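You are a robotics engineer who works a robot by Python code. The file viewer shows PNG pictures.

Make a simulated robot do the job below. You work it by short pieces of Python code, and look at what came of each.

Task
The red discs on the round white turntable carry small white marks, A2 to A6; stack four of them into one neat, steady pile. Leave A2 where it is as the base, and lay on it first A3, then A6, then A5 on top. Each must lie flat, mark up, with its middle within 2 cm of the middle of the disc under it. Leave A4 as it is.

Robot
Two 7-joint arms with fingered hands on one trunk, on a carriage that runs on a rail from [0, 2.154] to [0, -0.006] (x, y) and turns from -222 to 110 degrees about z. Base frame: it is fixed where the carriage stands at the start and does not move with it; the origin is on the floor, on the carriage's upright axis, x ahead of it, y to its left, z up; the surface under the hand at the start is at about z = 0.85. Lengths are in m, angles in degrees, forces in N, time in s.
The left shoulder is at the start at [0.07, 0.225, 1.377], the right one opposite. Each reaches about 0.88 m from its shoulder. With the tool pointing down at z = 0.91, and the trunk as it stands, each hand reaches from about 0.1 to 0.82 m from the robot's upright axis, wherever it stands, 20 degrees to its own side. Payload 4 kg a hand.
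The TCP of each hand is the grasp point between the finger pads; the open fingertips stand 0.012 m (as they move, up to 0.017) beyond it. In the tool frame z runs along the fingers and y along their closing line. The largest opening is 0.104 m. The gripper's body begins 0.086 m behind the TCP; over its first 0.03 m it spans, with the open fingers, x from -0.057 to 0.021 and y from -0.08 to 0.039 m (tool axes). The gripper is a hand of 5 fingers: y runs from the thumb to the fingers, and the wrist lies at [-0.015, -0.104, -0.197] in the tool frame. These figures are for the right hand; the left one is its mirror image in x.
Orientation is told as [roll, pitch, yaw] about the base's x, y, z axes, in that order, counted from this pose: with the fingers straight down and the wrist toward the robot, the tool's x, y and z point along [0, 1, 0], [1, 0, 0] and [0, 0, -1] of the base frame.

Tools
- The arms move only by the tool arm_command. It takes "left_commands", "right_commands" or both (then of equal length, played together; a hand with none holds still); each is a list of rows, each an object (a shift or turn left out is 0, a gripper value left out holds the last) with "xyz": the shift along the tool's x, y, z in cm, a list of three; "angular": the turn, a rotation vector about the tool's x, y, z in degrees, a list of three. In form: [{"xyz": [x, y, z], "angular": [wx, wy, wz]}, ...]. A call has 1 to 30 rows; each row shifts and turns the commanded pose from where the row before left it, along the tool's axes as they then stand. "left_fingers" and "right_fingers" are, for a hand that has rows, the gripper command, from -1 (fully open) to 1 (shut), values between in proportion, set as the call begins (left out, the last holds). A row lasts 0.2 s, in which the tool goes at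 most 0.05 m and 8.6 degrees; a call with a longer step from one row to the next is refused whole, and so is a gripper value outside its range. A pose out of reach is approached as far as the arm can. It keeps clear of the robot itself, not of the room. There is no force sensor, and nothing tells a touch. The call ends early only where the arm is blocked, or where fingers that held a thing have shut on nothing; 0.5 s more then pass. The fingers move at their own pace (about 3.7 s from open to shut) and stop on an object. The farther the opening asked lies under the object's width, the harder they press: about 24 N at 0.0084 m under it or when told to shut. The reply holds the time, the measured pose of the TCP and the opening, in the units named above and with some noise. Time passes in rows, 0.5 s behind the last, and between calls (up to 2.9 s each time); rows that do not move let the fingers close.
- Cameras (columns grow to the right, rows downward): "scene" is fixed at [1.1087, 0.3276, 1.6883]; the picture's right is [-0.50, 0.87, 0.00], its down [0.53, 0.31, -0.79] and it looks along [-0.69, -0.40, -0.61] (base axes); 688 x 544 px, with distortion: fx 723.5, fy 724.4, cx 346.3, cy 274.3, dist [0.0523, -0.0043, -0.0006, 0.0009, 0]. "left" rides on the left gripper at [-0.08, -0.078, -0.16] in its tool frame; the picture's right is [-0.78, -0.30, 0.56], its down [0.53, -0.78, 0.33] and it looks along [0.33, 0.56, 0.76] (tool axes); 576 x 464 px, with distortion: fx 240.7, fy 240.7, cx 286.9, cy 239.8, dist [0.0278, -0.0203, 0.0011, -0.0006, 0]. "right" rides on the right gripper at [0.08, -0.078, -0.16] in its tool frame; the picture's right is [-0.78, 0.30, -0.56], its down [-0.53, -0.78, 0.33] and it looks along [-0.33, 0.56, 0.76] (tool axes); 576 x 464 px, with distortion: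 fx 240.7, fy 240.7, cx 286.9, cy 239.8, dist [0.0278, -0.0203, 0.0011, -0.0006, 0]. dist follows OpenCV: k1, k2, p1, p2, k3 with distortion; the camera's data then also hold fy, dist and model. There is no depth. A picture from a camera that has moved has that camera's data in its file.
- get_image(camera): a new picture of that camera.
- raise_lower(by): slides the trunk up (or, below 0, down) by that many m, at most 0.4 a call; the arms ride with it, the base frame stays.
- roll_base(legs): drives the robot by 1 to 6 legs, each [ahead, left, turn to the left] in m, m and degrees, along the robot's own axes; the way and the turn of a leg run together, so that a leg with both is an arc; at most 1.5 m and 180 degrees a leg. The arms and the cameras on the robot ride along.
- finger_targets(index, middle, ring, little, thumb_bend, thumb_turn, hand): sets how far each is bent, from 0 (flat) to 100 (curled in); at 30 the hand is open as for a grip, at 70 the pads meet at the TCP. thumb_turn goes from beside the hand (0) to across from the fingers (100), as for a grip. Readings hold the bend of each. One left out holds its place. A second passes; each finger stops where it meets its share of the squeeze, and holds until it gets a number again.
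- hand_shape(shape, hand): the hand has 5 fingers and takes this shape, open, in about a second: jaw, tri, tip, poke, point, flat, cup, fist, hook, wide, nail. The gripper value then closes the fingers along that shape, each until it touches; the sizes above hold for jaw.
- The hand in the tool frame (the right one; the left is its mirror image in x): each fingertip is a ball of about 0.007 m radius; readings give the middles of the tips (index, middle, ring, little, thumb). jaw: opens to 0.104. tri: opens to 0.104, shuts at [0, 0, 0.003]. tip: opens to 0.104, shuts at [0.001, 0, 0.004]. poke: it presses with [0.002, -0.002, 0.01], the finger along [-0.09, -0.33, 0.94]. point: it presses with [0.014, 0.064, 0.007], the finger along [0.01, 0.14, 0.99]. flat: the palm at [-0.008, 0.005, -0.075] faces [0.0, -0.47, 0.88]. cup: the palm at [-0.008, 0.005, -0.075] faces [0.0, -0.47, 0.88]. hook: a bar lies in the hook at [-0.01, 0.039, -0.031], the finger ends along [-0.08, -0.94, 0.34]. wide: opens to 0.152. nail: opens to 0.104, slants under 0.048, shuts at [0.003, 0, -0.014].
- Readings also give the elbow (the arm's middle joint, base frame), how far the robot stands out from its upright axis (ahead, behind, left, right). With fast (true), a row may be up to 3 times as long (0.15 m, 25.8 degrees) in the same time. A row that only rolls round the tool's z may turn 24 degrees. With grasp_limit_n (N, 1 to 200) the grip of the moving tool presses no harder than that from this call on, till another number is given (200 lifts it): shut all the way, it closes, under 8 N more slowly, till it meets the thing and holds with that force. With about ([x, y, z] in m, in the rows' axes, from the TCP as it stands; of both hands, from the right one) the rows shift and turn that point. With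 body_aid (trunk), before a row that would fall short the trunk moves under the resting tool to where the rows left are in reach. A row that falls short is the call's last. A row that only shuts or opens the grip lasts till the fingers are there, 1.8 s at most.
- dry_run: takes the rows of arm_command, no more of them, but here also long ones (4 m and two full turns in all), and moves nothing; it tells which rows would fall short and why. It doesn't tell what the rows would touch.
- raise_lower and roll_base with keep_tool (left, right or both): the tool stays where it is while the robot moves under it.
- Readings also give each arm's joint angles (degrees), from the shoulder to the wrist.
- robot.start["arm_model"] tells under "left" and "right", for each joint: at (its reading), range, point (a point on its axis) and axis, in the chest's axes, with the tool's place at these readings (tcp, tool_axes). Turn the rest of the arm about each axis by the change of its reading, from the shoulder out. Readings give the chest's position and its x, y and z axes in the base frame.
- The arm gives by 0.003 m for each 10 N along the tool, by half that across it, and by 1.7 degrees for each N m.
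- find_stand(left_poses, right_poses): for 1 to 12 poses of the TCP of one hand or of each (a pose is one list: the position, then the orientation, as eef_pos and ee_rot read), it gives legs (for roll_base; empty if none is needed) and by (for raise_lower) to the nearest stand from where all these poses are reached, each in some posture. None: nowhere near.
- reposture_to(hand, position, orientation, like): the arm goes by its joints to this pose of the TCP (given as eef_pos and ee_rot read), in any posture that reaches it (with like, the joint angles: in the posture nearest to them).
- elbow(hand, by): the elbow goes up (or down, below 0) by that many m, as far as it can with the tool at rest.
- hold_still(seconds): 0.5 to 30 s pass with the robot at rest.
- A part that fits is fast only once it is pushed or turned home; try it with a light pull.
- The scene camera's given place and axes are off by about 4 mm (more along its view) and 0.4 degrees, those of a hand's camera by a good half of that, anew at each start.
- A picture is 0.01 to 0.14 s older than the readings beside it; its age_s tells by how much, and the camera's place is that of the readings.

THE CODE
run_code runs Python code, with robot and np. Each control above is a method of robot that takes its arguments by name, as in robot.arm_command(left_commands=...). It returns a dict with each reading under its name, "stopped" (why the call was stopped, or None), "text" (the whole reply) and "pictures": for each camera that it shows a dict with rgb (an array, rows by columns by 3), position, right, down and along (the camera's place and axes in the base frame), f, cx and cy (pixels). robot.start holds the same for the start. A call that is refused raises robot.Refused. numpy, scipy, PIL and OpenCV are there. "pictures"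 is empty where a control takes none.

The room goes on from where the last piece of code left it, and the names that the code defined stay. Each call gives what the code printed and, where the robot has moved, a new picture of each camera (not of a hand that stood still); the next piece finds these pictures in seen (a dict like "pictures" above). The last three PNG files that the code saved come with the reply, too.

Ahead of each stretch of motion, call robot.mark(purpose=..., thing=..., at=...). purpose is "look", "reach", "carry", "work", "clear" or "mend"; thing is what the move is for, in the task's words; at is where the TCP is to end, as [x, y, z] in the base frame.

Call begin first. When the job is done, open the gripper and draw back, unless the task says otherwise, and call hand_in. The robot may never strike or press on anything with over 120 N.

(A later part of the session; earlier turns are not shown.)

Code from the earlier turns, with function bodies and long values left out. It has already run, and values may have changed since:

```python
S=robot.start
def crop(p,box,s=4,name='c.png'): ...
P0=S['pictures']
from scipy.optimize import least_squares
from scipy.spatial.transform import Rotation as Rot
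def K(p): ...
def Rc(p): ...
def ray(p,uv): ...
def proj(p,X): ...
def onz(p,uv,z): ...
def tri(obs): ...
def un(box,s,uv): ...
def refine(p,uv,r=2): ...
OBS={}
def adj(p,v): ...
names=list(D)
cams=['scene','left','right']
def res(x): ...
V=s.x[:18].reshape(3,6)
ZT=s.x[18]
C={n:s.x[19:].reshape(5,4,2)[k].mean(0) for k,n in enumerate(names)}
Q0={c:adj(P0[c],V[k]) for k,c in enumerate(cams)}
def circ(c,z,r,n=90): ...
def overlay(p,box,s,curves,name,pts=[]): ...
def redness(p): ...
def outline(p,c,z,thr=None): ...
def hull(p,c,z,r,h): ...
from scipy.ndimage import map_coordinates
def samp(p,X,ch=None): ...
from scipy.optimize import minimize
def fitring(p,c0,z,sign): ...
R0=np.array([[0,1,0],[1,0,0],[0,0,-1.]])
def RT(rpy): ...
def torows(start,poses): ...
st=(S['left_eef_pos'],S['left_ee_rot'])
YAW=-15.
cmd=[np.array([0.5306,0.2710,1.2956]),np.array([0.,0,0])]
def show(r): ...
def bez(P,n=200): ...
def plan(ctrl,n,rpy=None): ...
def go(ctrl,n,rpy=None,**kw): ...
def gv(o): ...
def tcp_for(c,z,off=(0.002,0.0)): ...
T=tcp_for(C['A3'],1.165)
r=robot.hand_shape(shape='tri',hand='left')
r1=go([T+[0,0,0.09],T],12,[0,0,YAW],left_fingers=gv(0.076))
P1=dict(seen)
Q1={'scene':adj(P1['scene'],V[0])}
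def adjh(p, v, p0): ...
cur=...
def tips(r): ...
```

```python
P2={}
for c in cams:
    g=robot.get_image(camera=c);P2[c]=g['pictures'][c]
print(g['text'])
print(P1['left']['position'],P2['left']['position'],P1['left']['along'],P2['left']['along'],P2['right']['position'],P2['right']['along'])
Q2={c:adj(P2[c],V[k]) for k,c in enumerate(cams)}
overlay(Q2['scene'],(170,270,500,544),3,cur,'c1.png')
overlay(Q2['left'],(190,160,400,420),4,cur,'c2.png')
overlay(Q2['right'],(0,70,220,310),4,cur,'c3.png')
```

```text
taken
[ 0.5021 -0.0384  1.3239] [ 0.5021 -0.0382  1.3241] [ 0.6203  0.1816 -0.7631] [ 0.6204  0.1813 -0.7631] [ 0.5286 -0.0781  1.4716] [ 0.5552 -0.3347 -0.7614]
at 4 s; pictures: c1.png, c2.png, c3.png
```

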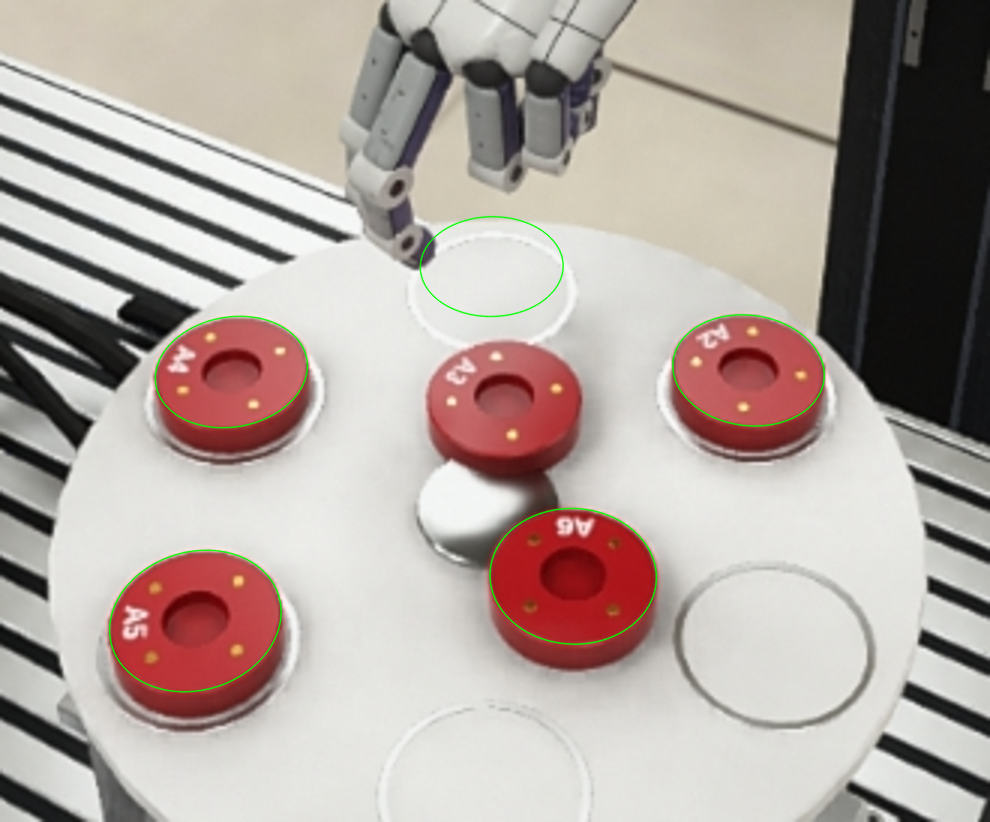

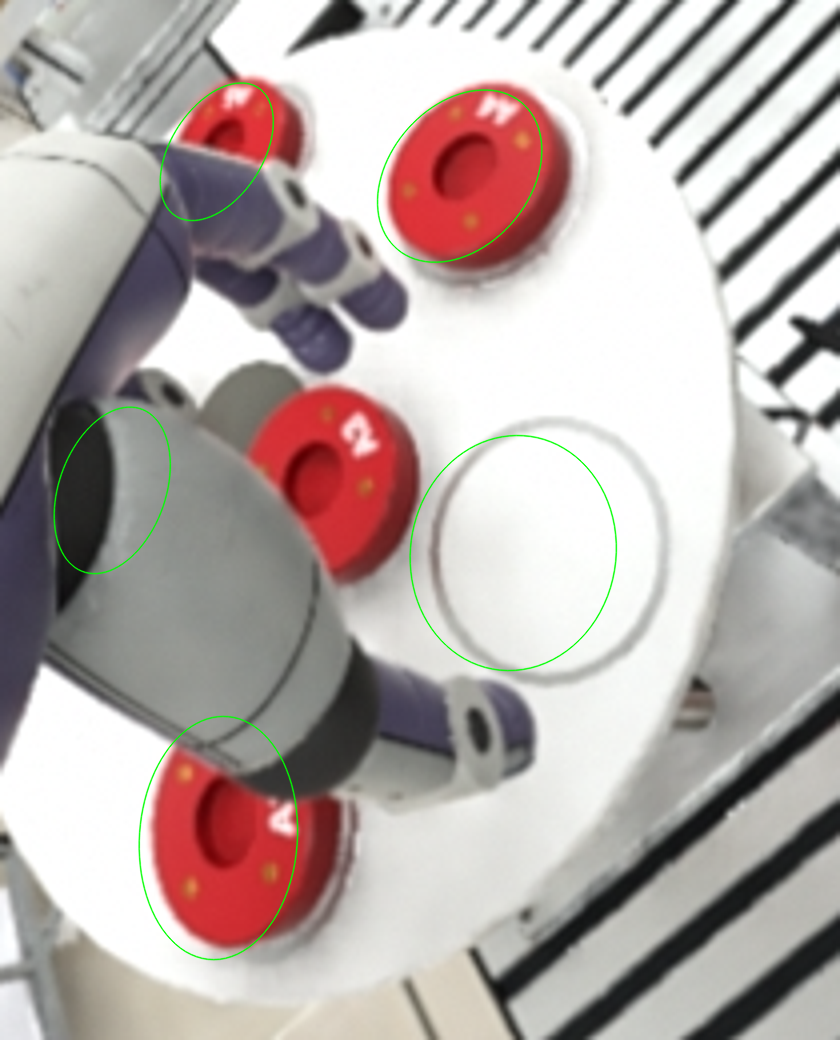

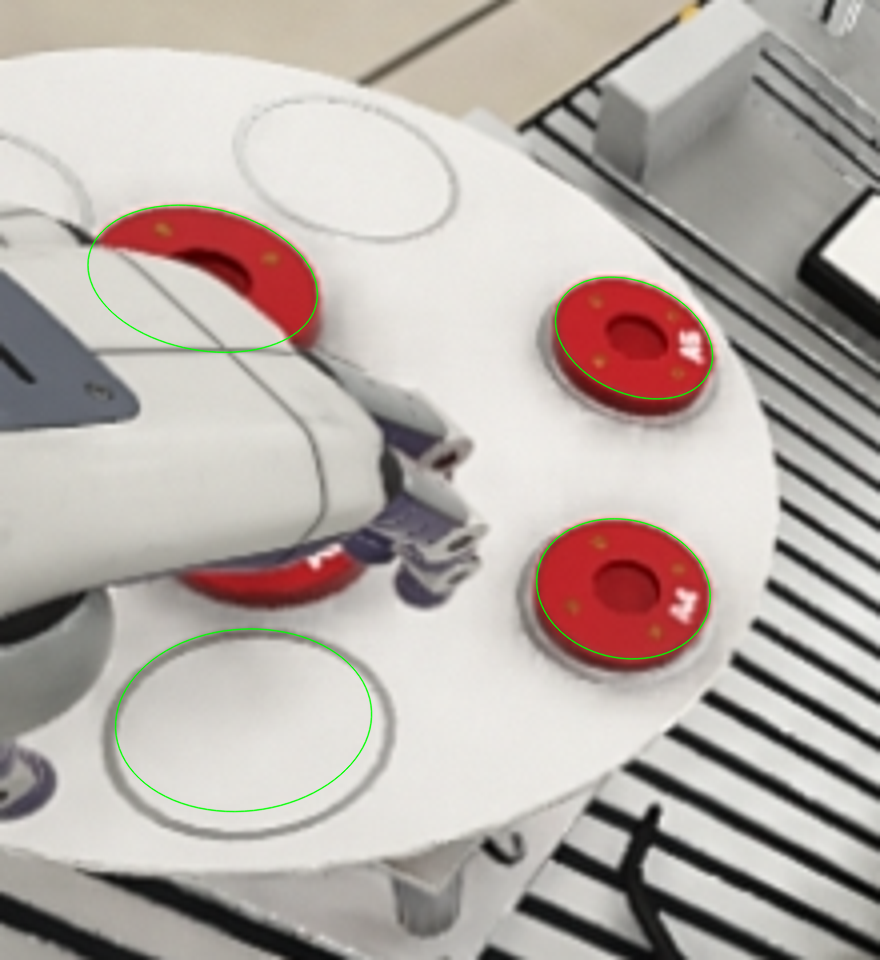

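```python
P3={}
for c in cams: P3[c]=robot.get_image(camera=c)['pictures'][c]
a3s=[(496,356),(452,401),(512,435),(556,388)]
for P in (P2,P3): print([refine(P['scene'],un((170,270),3,u)).round(2) for u in a3s])
# observations: (picture, cam index, point key, uv)
OB=[]
for (n,i),d in OBS.items():
    for c,u in d.items(): OB.append((P0[c],cams.index(c),(n,i),u))
L=P3['left'];b=(190,160)
for key,u in {('A4',0):(522,140),('A4',1):(456,112),('A4',2):(409,190),('A4',3):(471,221),('A2',0):(270,873),('A2',2):(185,773),('A2',3):(191,887),('A3b',1):(327,414),('A3b',0):(366,487)}.items():
    for PP in (P2,P3): OB.append((PP['left'],1,key,refine(PP['left'],un(b,4,u))))
for i,u in enumerate(a3s): OB.append((P3['scene'],0,('A3b',i),refine(P3['scene'],un((170,270),3,u))))
def bundle(OB,sig=(.003,.003,.006,.4,.002,.002,.003,.25)):
    keys=sorted({o[2] for o in OB});pics=[];
    for o in OB:
        if o[1]>0 and not any(o[0] is q for q in pics): pics.append(o[0])
    x0=np.array([onz(*[(adj(o[0],V[o[1]]),o[3]) for o in OB if o[2]==k][0],ZT)[:2] for k in keys]).ravel()
    nk=len(keys)*2
    groups={}
    for o in OB: groups.setdefault(id(o[0]),[]).append(o)
    def res(x):
        v=x[:18].reshape(3,6);z=x[18];XY=x[19:19+nk].reshape(-1,2);E=x[19+nk:].reshape(-1,6);r=[]
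        for g in groups.values():
            p,ci=g[0][:2];e=next((E[j] for j,q in enumerate(pics) if q is p),np.zeros(6))
            q=adj(p,v[ci]+e);X=np.array([[*XY[keys.index(o[2])],z] for o in g])
            r+=list(((proj(q,X)-np.array([o[3] for o in g]))/0.25).ravel())
        r+=list(v[0]/np.array(list(sig[:3])+[np.radians(sig[3])]*3))
        for k in (1,2): r+=list(v[k]/np.array(list(sig[4:7])+[np.radians(sig[7])]*3))
        r+=list((E/np.array([.0003]*3+[np.radians(.04)]*3)).ravel())
        return np.array(r)
    s=least_squares(res,np.r_[V.ravel(),ZT,x0,np.zeros(6*len(pics))],x_scale=0.001)
    cov=np.linalg.inv(s.jac.T@s.jac);v=s.x[:18].reshape(3,6)
    print(v[:,:3],np.degrees(v[:,3:]),'z',s.x[18],'sd',np.sqrt(np.diag(cov))[18:21],'rms',np.sqrt(np.mean(s.fun**2)))
    XY=s.x[19:19+nk].reshape(-1,2)
    return v,s.x[18],{n:np.mean([XY[j] for j,k in enumerate(keys) if k[0]==n],0) for n in {k[0] for k in keys}},dict(zip(keys,XY))
def adj(p,v):
    R=Rot.from_rotvec(v[3:6]).as_matrix()@Rc(p);q=dict(p)
    q['position']=p['position']+Rc(p).T@v[:3];q['right'],q['down'],q['along']=R;return q
V,ZT,C,DOT=bundle(OB);print(C)
Q3={c:adj(P3[c],V[k]) for k,c in enumerate(cams)}
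cur=[(circ(C[n],ZT,.0272),(0,255,0)) for n in C if n!='A3']
overlay(Q3['scene'],(170,270,500,544),3,cur,'c1.png',[(tips(r1),(255,255,0))])
overlay(Q3['left'],(190,160,400,420),4,cur,'c2.png',[(tips(r1),(255,255,0))])
ob=[]
for c,sg in [('scene',1),('left',-1),('right',-1)]:
    x,f=fitring(Q3[c],C['A3'],ZT-.0135,sg);print(c,x,f);ob.append((Q3[c],proj(Q3[c],[x[0],x[1],ZT-.0135])[0]))
print(tri(ob))
```

```text
[array([335.23, 388.65]), array([320.04, 403.45]), array([340.23, 414.53]), array([355.03, 399.02])]
[array([335.23, 388.61]), array([320.04, 403.41]), array([340.26, 414.53]), array([355.03, 399.04])]
[[ 0.0013  0.0011 -0.0089]
 [ 0.001   0.0014 -0.0003]
 [ 0.002   0.0014 -0.0002]] [[-0.4573 -0.2134 -0.0774]
 [-0.0314  0.1732  0.124 ]
 [ 0.0458  0.0424  0.1056]] z 1.1137159564839487 sd [0.0019 0.0016 0.0014] rms 0.4421341826374157
{'A3': array([0.5977, 0.0206]), 'A4': array([ 0.6915, -0.0334]), 'A5': array([0.785 , 0.0207]), 'A6': array([0.7094, 0.1177]), 'A2': array([0.5976, 0.1286]), 'A3b': array([0.6528, 0.0584])}
scene [0.5945 0.0213 0.0291] -11.551310345047316
left [0.5978 0.0204 0.0313] -50.30424197508185
right [0.5978 0.0207 0.0313] -60.45319053988638
(array([0.5968, 0.0208, 1.1017]), [array([-1.4,  0.2]), array([-0.4,  0.7]), array([-1. ,  0.2])])
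at 4 s; pictures: c1.png, c2.png
```

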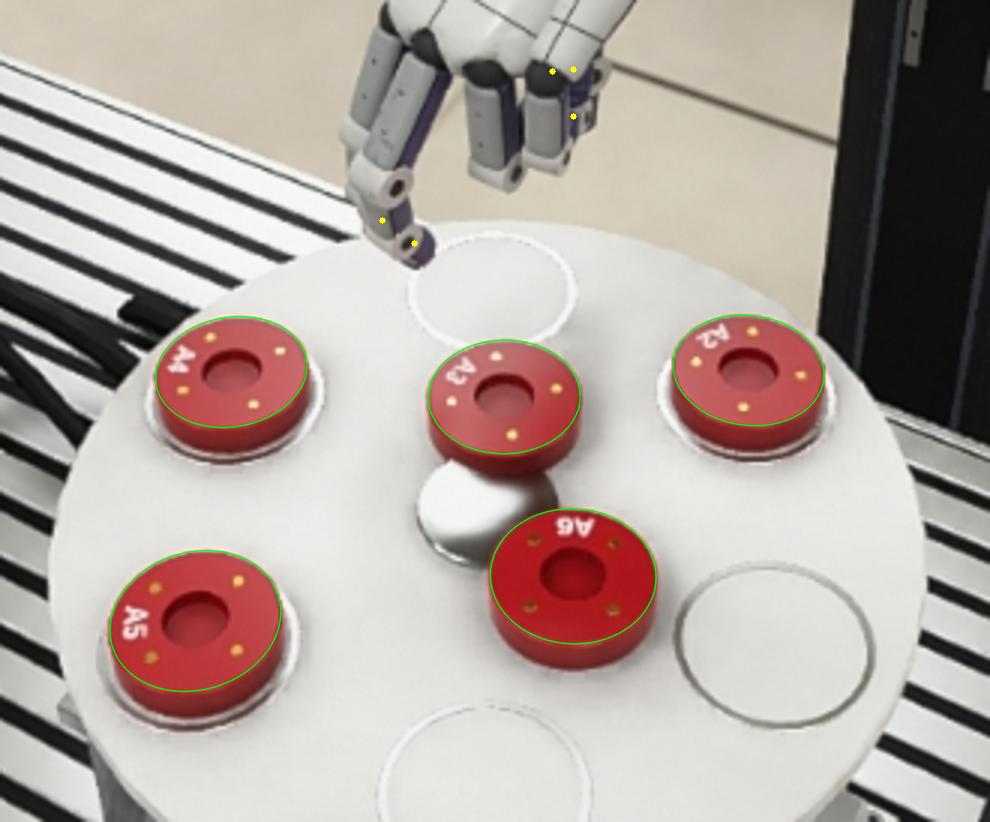

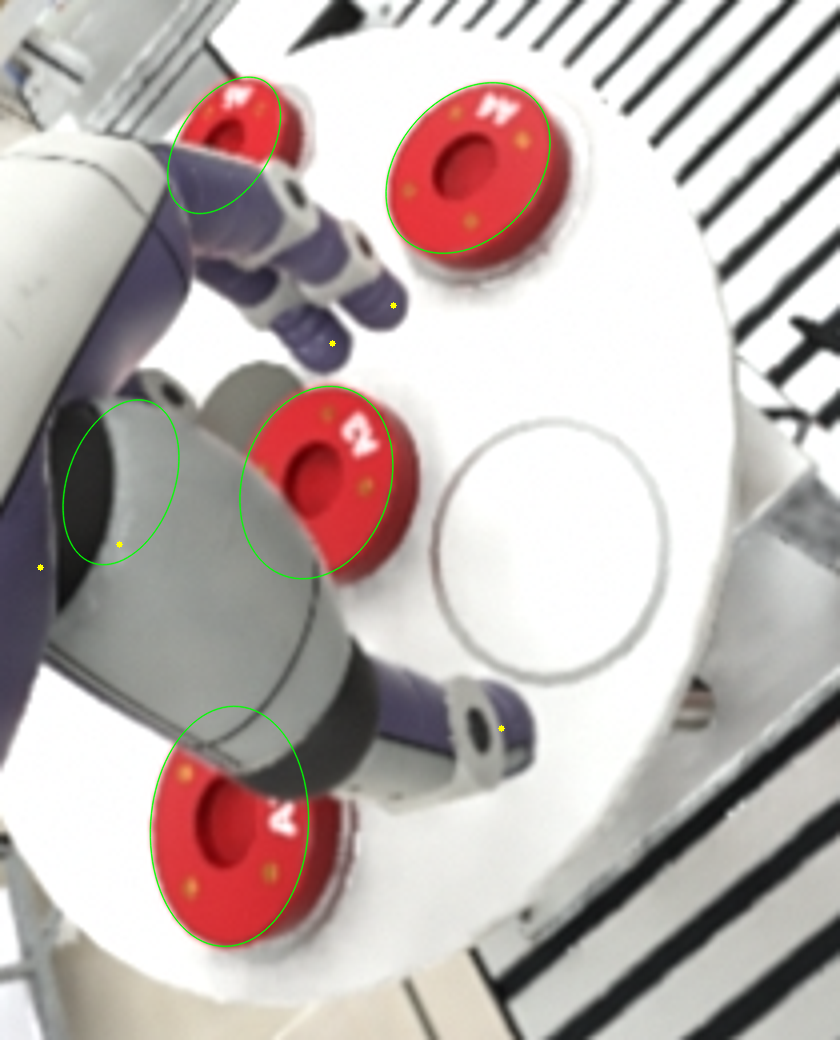

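```python
YAW=-25.
cmd[0]=np.array(r1['left_eef_pos'])+[0,0.0002,0.0002]
ZG=1.1128
T=tcp_for(C['A3b'],ZG,(0,0))
robot.mark(purpose='reach',thing='disc A3',at=[float(a) for a in T])
r2=go([T+[0,0,0.055],T+[0,0,0.045],T],9,[0,0,YAW])
print(T)
def look(r,extra=[],skip=('A3',)):
    P={c:robot.get_image(camera=c)['pictures'][c] for c in cams}
    Q={c:adj(P[c],V[k]) for k,c in enumerate(cams)}
    cur=[(circ(C[n],ZT,.0272),(0,255,0)) for n in C if n not in skip]+extra
    tp=[(tips(r)[[0,1,4]],(255,255,0))]
    overlay(Q['scene'],(170,270,500,544),3,cur,'c1.png',tp)
    overlay(Q['left'],(210,190,380,390),5,cur,'c2.png',tp)
    return P,Q
P4,Q4=look(r2)
```

```text
stopped None
time 6.6
left_eef_pos [0.6535, 0.0595, 1.1142]
left_ee_rot [0.2, 0.3, -25.0]
left_opening 0.0738
left_bend [41.0, 41.0, 95.0, 96.0, 42.0, 99.0]
left_fingertips [[-0.0093, 0.0448, 0.0038], [0.0082, 0.0454, 0.0033], [0.0253, -0.0072, -0.0547], [0.0356, -0.0072, -0.0616], [0.0001, -0.0452, 0.0034]]
left_joint angles [64.2, 25.0, -62.2, 85.7, 48.0, -70.4, 28.1]
chest position [-0.0001, 0.0007, 1.3761]
[0.6528 0.0584 1.1128]
at 7 s; pictures: scene, left, c1.png, c2.png
```

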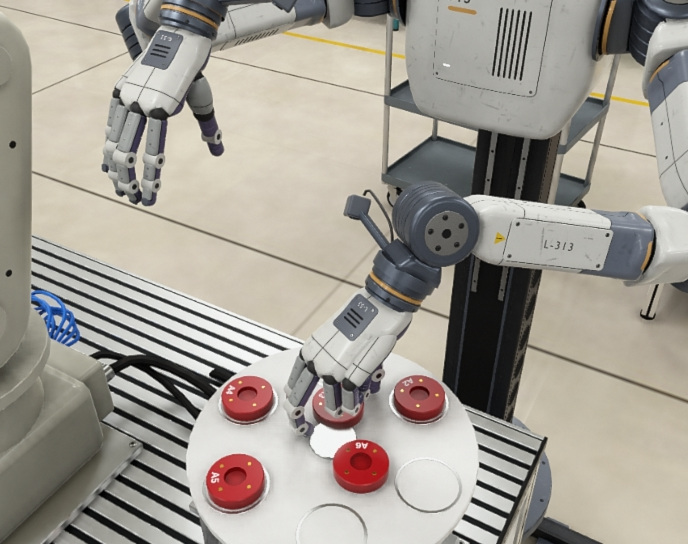

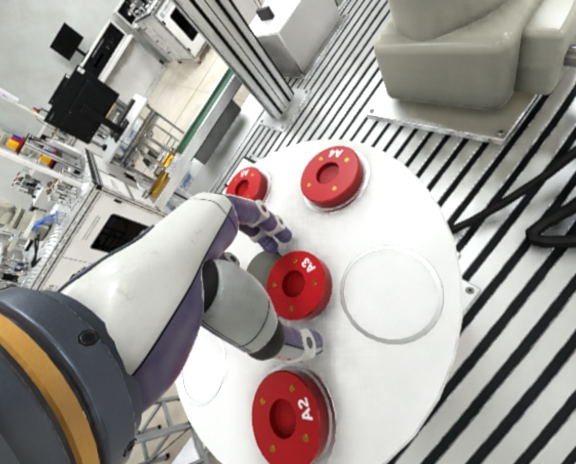

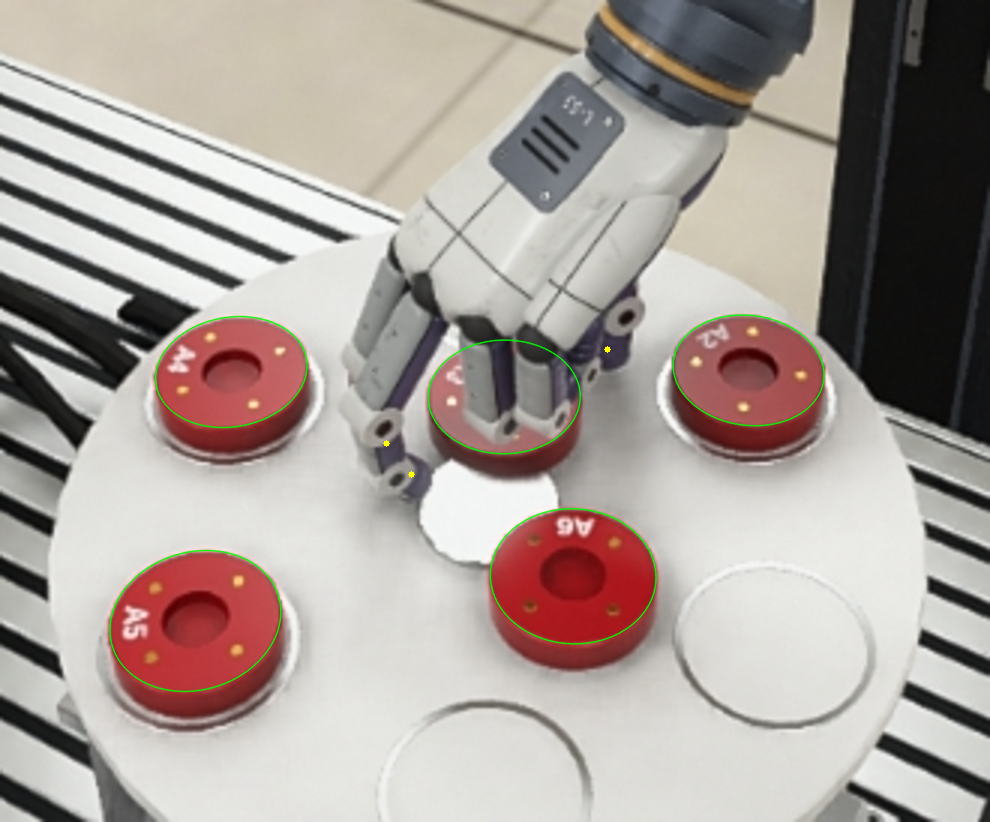

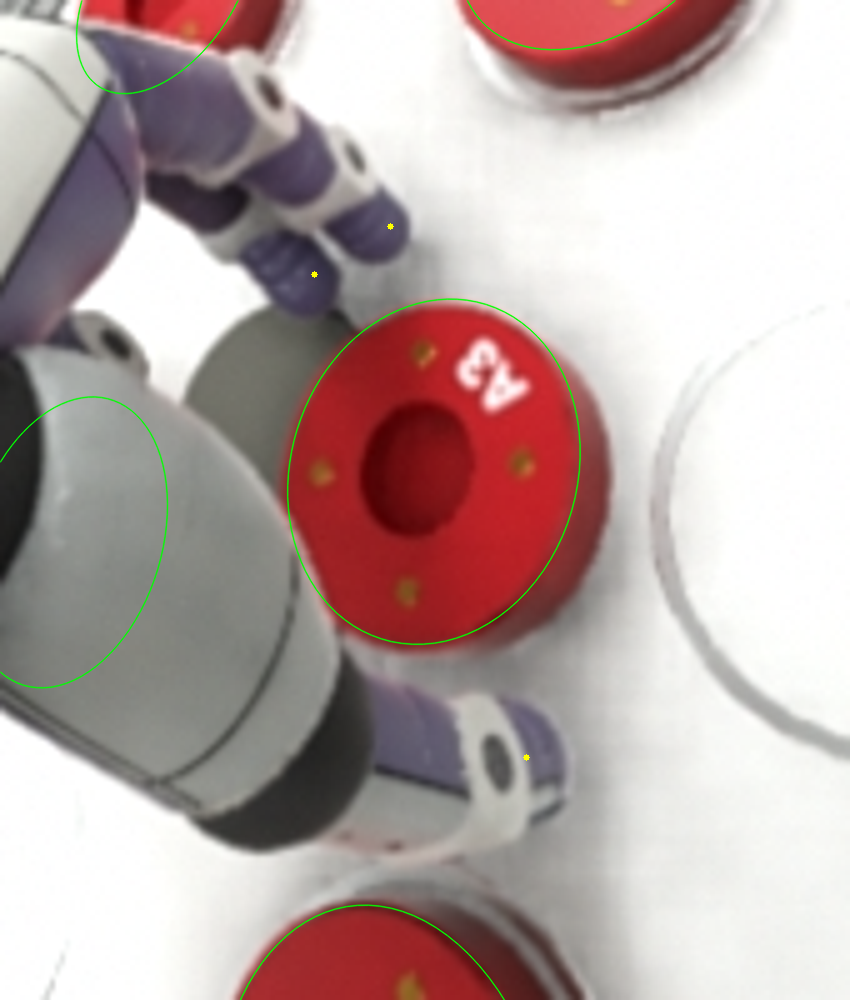

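```python
def addobs(P,Q,keys,r=3):
    for k in keys:
        u0=proj(Q['left'],[*DOT[k],ZT])[0];u=refine(P['left'],u0,r);print(k,(u-u0).round(2));OB.append((P['left'],1,k,u))
addobs(P4,Q4,[(n,i) for n in ('A3b','A4','A2') for i in range(4)])
V,ZT,C,DOT=bundle(OB);print(C)
Q4={c:adj(P4[c],V[k]) for k,c in enumerate(cams)}
Q3={c:adj(P3[c],V[k]) for k,c in enumerate(cams)}
for z in (1.098,1.099,1.100,1.101):
    print(z,fitring(Q4['left'],C['A3'],z,-1),fitring(Q3['left'],C['A3'],z,-1))
cur=[(circ(C[n],z,.0275),col) for n in ('A3b','A4','A2') for z,col in ((ZT-.0003,(0,255,0)),(ZT-.0143,(0,255,255)))]
overlay(Q4['left'],(230,130,450,464),4,cur,'c2.png')
```

```text
('A3b', 0) [-1.43  1.16]
('A3b', 1) [-1.15  1.08]
('A3b', 2) [-1.25  1.13]
('A3b', 3) [-1.74  0.84]
('A4', 0) [-1.82  1.55]
('A4', 1) [-1.25  1.4 ]
('A4', 2) [-1.44  1.2 ]
('A4', 3) [-1.59  1.3 ]
('A2', 0) [-2.03 -0.11]
('A2', 1) [-1.95  0.15]
('A2', 2) [-1.62  0.2 ]
('A2', 3) [-1.69 -0.31]
[[-0.0001  0.003  -0.0127]
 [ 0.0007 -0.0007  0.0017]
 [ 0.0029 -0.0001  0.002 ]] [[-0.4088 -0.1697 -0.0765]
 [-0.04    0.2046  0.1455]
 [-0.0029 -0.0044  0.1004]] z 1.112185195108558 sd [0.0018 0.0012 0.0012] rms 0.4890608583659105
{'A3': array([0.601 , 0.0202]), 'A4': array([ 0.6951, -0.034 ]), 'A5': array([0.7889, 0.0203]), 'A6': array([0.713 , 0.1175]), 'A2': array([0.6009, 0.1285]), 'A3b': array([0.6562, 0.0581])}
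1.098 (array([0.6011, 0.0199, 0.0321]), np.float64(-31.17876367479084)) (array([0.6011, 0.0199, 0.0315]), np.float64(-50.23422035206718))
1.099 (array([0.6008, 0.0199, 0.0319]), np.float64(-31.205151832646532)) (array([0.6007, 0.0197, 0.0314]), np.float64(-50.26877694687791))
1.1 (array([0.6005, 0.0199, 0.0317]), np.float64(-31.231028517082102)) (array([0.6003, 0.0194, 0.0312]), np.float64(-50.301776679445005))
1.101 (array([0.6002, 0.0199, 0.0315]), np.float64(-31.255212528189936)) (array([0.5998, 0.0192, 0.0311]), np.float64(-50.33414204342082))
at 7 s; pictures: c2.png
```

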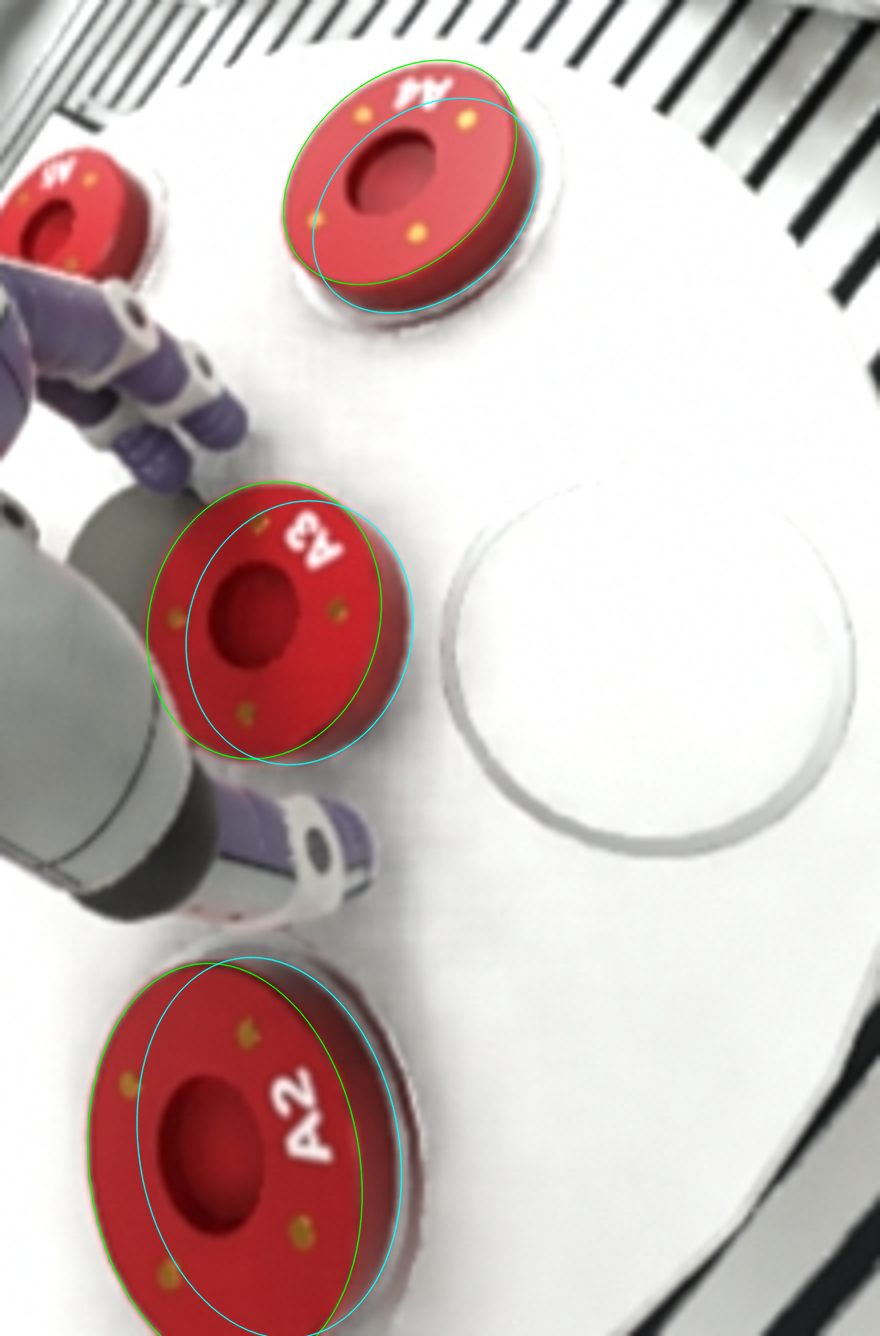

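```python
cmd[0]=np.array(r2['left_eef_pos'])
ZG=1.1103
T=np.array([0.6552,0.0583,ZG])
robot.mark(purpose='reach',thing='disc A3',at=[float(a) for a in T])
Z=dict(xyz=[0,0,0],angular=[0,0,0])
r3=robot.arm_command(left_commands=torows(cmd,[(T,cmd[1])])+[Z]*5,left_fingers=1.0,grasp_limit_n=12);cmd[0]=T;show(r3)
P5,Q5=look(r3)
```

```text
stopped None
time 8.3
left_eef_pos [0.6541, 0.0577, 1.1114]
left_ee_rot [0.2, 0.1, -24.9]
left_opening 0.0489
left_bend [51.0, 51.0, 97.0, 98.0, 51.0, 100.0]
left_fingertips [[-0.0083, 0.032, 0.0042], [0.0097, 0.0308, 0.0035], [0.0254, -0.0073, -0.0583], [0.0359, -0.0075, -0.0641], [0.0006, -0.0323, 0.0035]]
left_joint angles [64.0, 24.7, -62.2, 85.2, 47.6, -69.8, 28.0]
chest position [-0.0003, 0.0007, 1.3761]
at 8 s; pictures: scene, left, c1.png, c2.png
```

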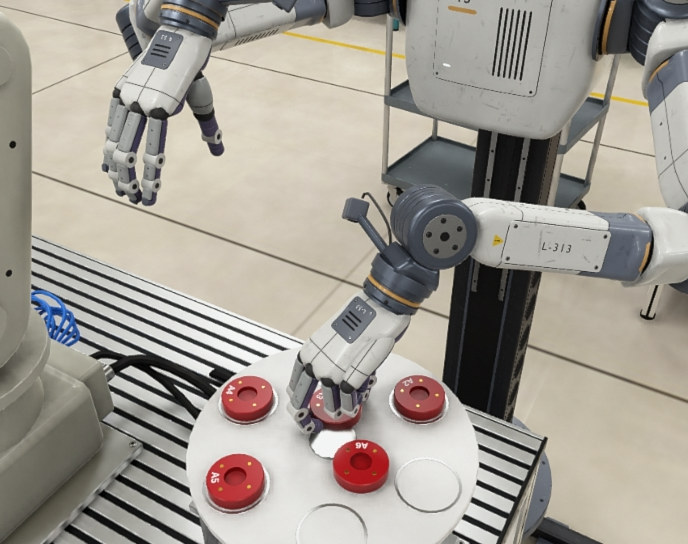

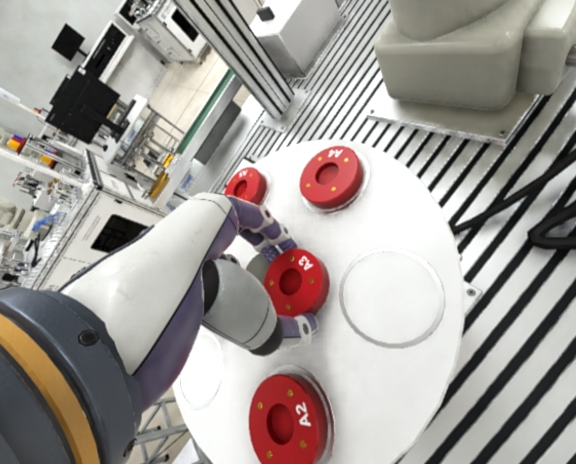

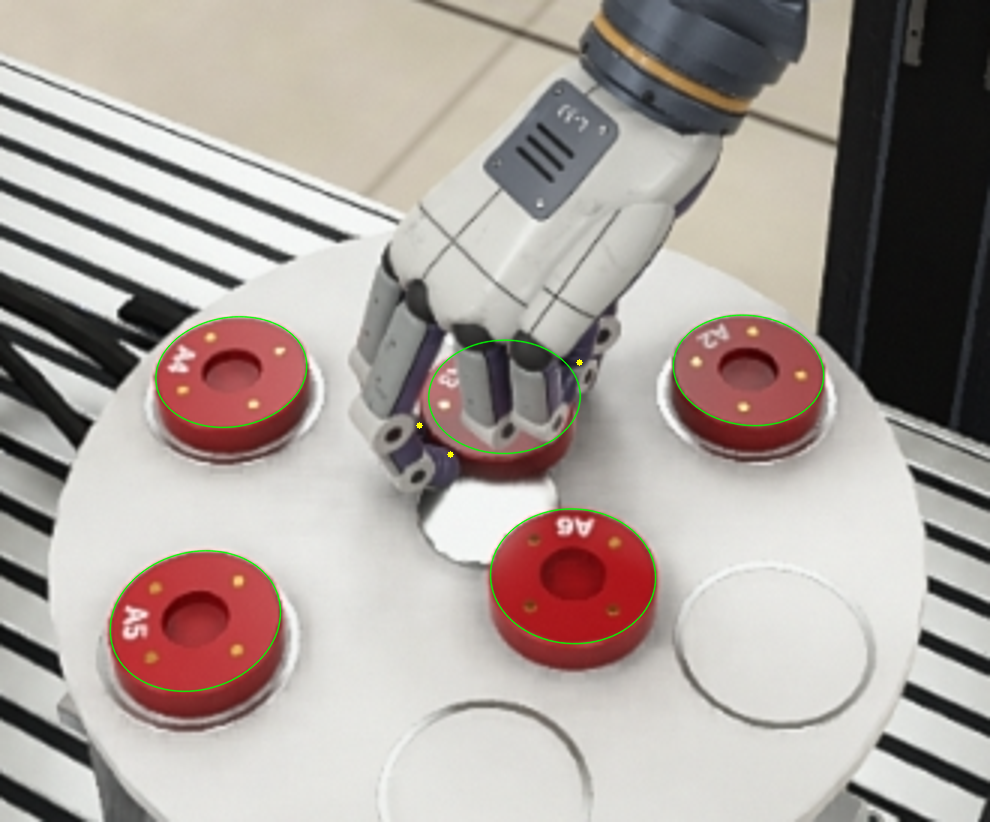

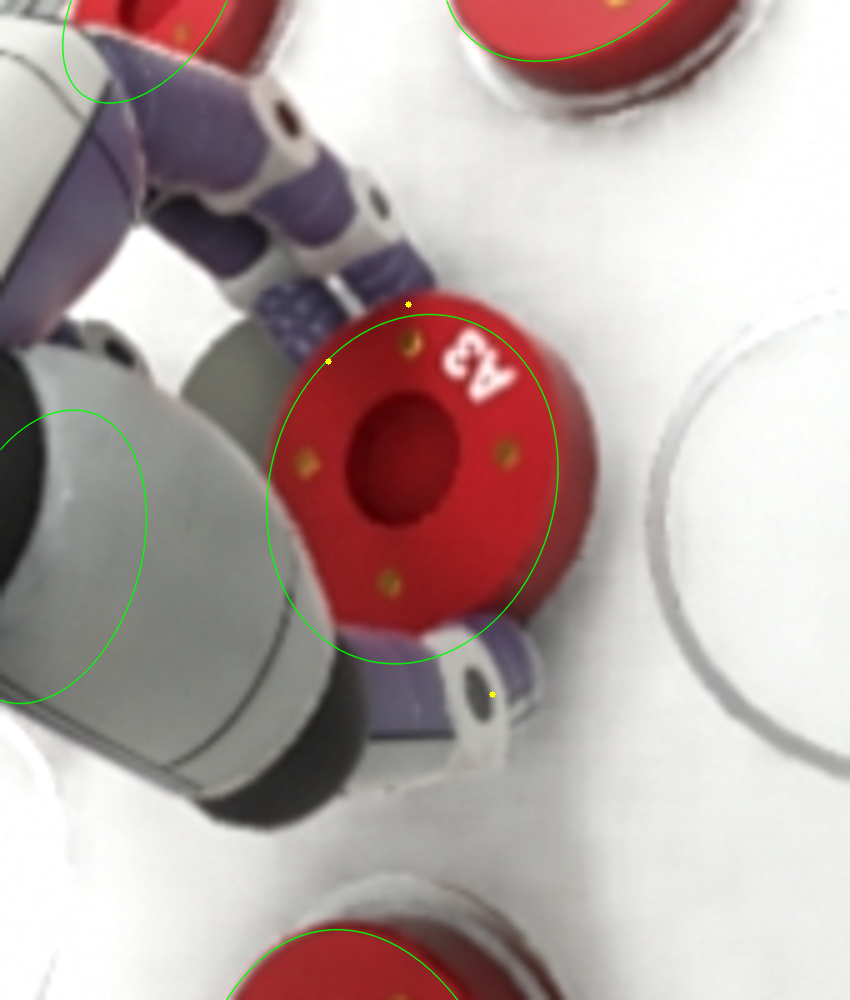

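```python
HD=[un((210,190),5,u) for u in [(506,453),(411,343),(307,463),(390,582)]]
def held(P,Q,r,guess=None):
    uv=np.array([refine(P['left'],u,3) for u in (guess or HD)])
    rad=np.mean([np.linalg.norm(DOT['A4',i]-C['A4']) for i in range(4)])
    z0=r['left_eef_pos'][2]+.001;X=np.array([onz(Q['left'],u,z0) for u in uv]);c=X.mean(0)
    a=np.arctan2(*(X-c)[:,1::-1].T);a0=a[0];k=np.round(((a-a0)%(2*np.pi))/(np.pi/2))
    def f(x):
        t=x[3]+k*np.pi/2;M=np.c_[rad*np.cos(t),rad*np.sin(t),0*t]
        return (proj(Q['left'],x[:3]+Rot.from_rotvec([x[4],x[5],0]).apply(M))-uv).ravel()
    s=least_squares(f,[*c,a0,0,0],x_scale=[.001]*3+[.05]*3)
    print('dots',uv.round(1).tolist(),'centre',s.x[:3],'tilt',np.degrees(s.x[4:]).round(1),'res',s.fun.std().round(2),'flat centre',c)
    return s.x[:3],c
h,hc=held(P5,Q5,r3)
a2=np.mean([onz(Q5['left'],refine(P5['left'],proj(Q5['left'],[*DOT['A2',i],ZT])[0],3),ZT) for i in range(4)],0);print(a2)
cmd[0]=np.array(r3['left_eef_pos']);ZH=cmd[0][2]
T=np.r_[cmd[0][:2]+a2[:2]-hc[:2],ZH+0.014];print(T)
robot.mark(purpose='carry',thing='disc A3 onto A2',at=[float(a) for a in T])
r4=go([cmd[0]+[0,0,0.035],cmd[0]+[0,0,0.055],T+[0,0,0.04],T+[0,0,0.010]],10)
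P6,Q6=look(r4,skip=('A3','A3b'));held(P6,Q6,r4)
```

```text
dots [[311.0, 280.2], [292.0, 258.4], [270.8, 282.3], [287.5, 306.1]] centre [0.6589 0.0558 1.1118] tilt [1.2 1.2] res 0.02 flat centre [0.6584 0.0557 1.1124]
[0.6003 0.1273 1.1122]
[0.596  0.1293 1.1254]
stopped None
time 10.7
left_eef_pos [0.5975, 0.1306, 1.1337]
left_ee_rot [0.1, 0.1, -24.9]
left_opening 0.0476
left_bend [52.0, 52.0, 100.0, 100.0, 51.0, 100.0]
left_fingertips [[-0.0087, 0.0314, 0.0043], [0.0097, 0.0308, 0.0035], [0.0246, -0.0039, -0.0648], [0.0374, -0.0066, -0.0696], [0.0003, -0.0338, 0.0026]]
left_joint angles [61.0, 39.6, -58.8, 102.9, 52.4, -73.3, 29.7]
chest position [0.0, 0.0006, 1.3756]
dots [[311.3, 281.8], [291.9, 259.3], [271.0, 282.9], [287.4, 307.1]] centre [0.6013 0.1289 1.1342] tilt [1.  0.1] res 0.12 flat centre [0.601  0.1288 1.1347]
at 11 s; pictures: scene, left, c1.png, c2.png
```

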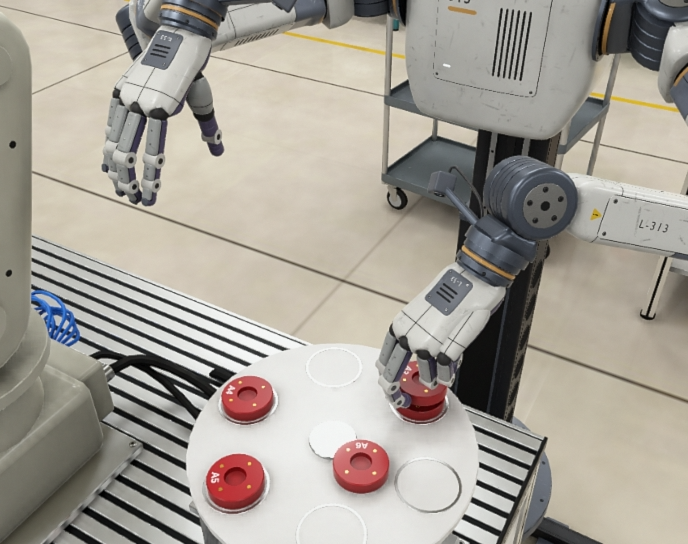

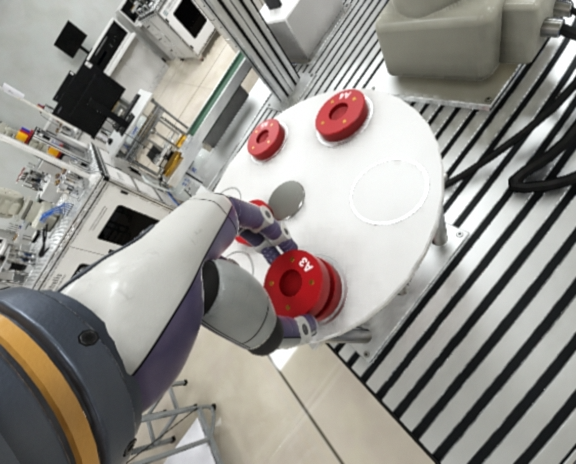

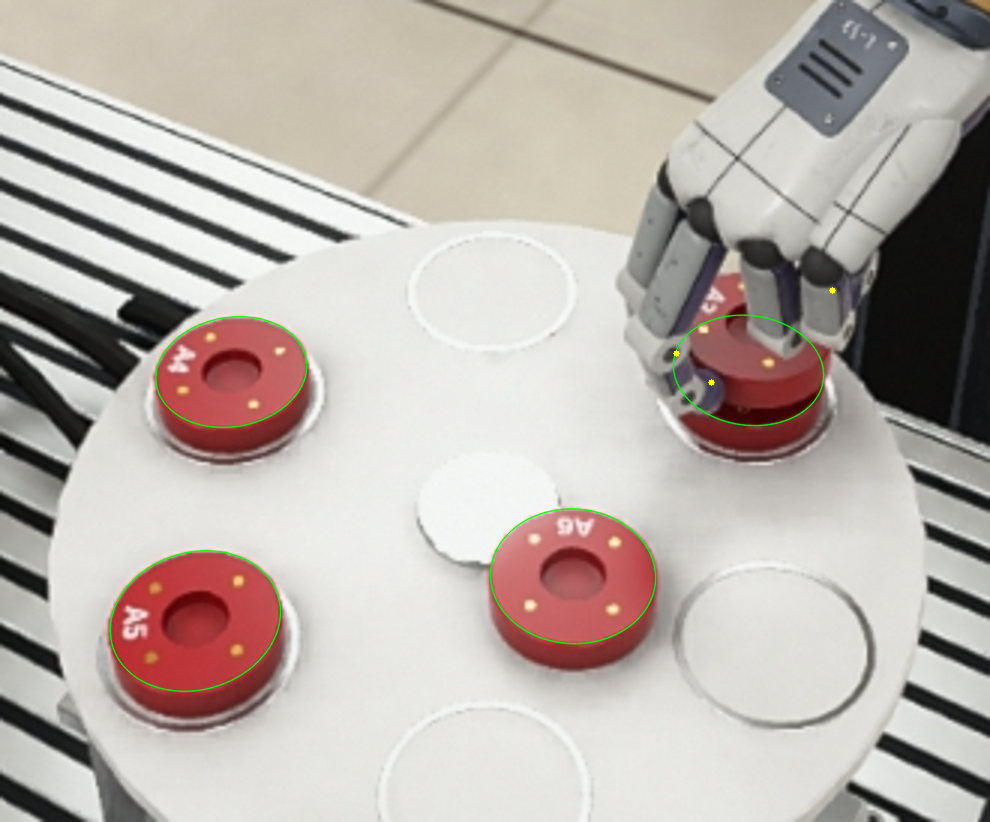

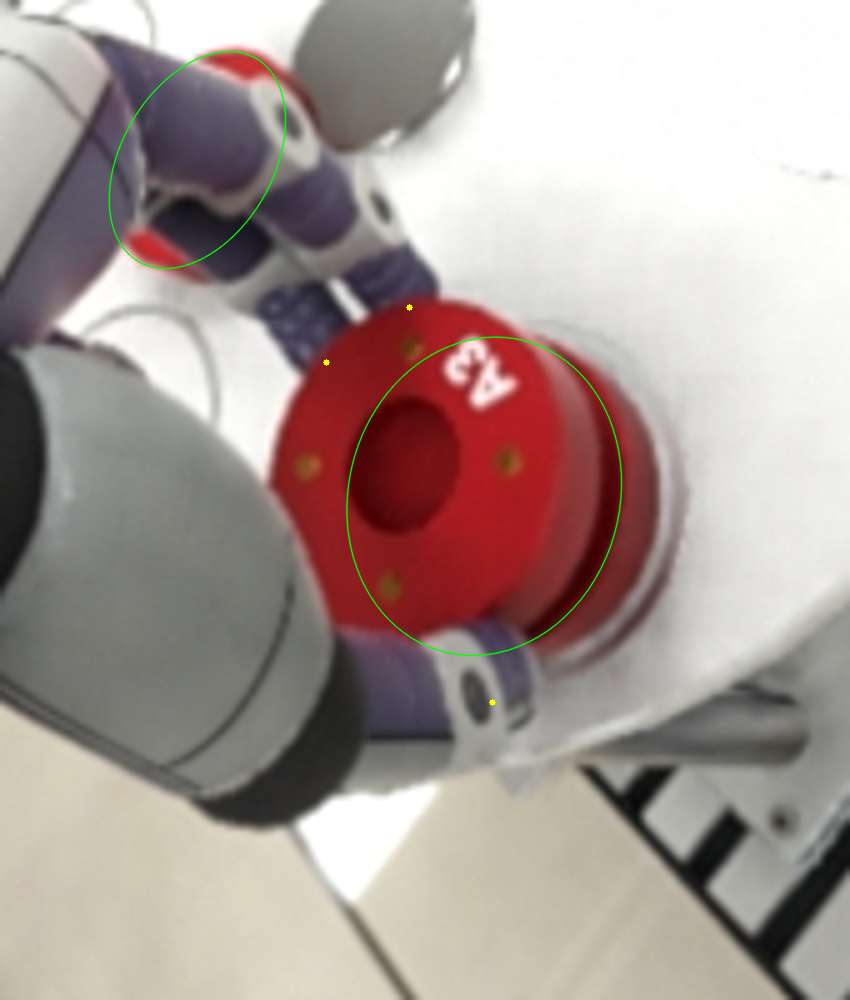

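```python
cmd[0]=np.array(r4['left_eef_pos'])
T=cmd[0]+[-0.0004,-0.0006,-0.0088]
robot.mark(purpose='carry',thing='disc A3 onto A2',at=[float(a) for a in T])
r5=go([T],3)
P7,Q7=look(r5,skip=('A3','A3b'));h,_=held(P7,Q7,r5)
if h[2]<ZT+0.0156:
    robot.mark(purpose='clear',thing='disc A3',at=[float(a) for a in T])
    r6=robot.arm_command(left_commands=[Z]*3,left_fingers=gv(0.076));show(r6)
    P8,Q8=look(r6,[(circ(C['A2'],ZT+.014,.0272),(0,255,255))],skip=('A3','A3b'));held(P8,Q8,r6)
```

```text
stopped None
time 11.8
left_eef_pos [0.5973, 0.1289, 1.1254]
left_ee_rot [0.1, 0.1, -24.9]
left_opening 0.0476
left_bend [52.0, 52.0, 100.0, 100.0, 51.0, 100.0]
left_fingertips [[-0.0087, 0.0314, 0.0043], [0.0097, 0.0308, 0.0035], [0.0246, -0.0039, -0.0648], [0.0374, -0.0066, -0.0696], [0.0003, -0.0338, 0.0026]]
left_joint angles [60.1, 39.5, -59.1, 102.7, 51.6, -72.4, 29.8]
chest position [-0.0001, 0.0007, 1.3756]
dots [[311.3, 281.8], [291.9, 259.3], [271.0, 282.9], [287.4, 307.1]] centre [0.6    0.1298 1.1255] tilt [1.  0.2] res 0.1 flat centre [0.5994 0.1296 1.1264]
stopped None
time 13.6
left_eef_pos [0.5972, 0.129, 1.1254]
left_ee_rot [0.1, 0.1, -24.9]
left_opening 0.0778
left_bend [41.0, 41.0, 95.0, 96.0, 39.0, 99.0]
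left_fingertips [[-0.009, 0.0446, 0.0039], [0.0088, 0.0447, 0.0038], [0.0258, -0.0071, -0.0558], [0.0366, -0.0083, -0.0623], [-0.0002, -0.0459, 0.0028]]
left_joint angles [60.1, 39.6, -59.1, 102.7, 51.6, -72.5, 29.8]
chest position [-0.0001, 0.0007, 1.3756]
dots [[311.7, 281.7], [292.0, 259.2], [271.1, 283.2], [288.1, 307.2]] centre [0.5996 0.1298 1.1256] tilt [ 0.8 -0.4] res 0.07 flat centre [0.5991 0.1296 1.1264]
at 14 s; pictures: scene, left, c1.png, c2.png
```

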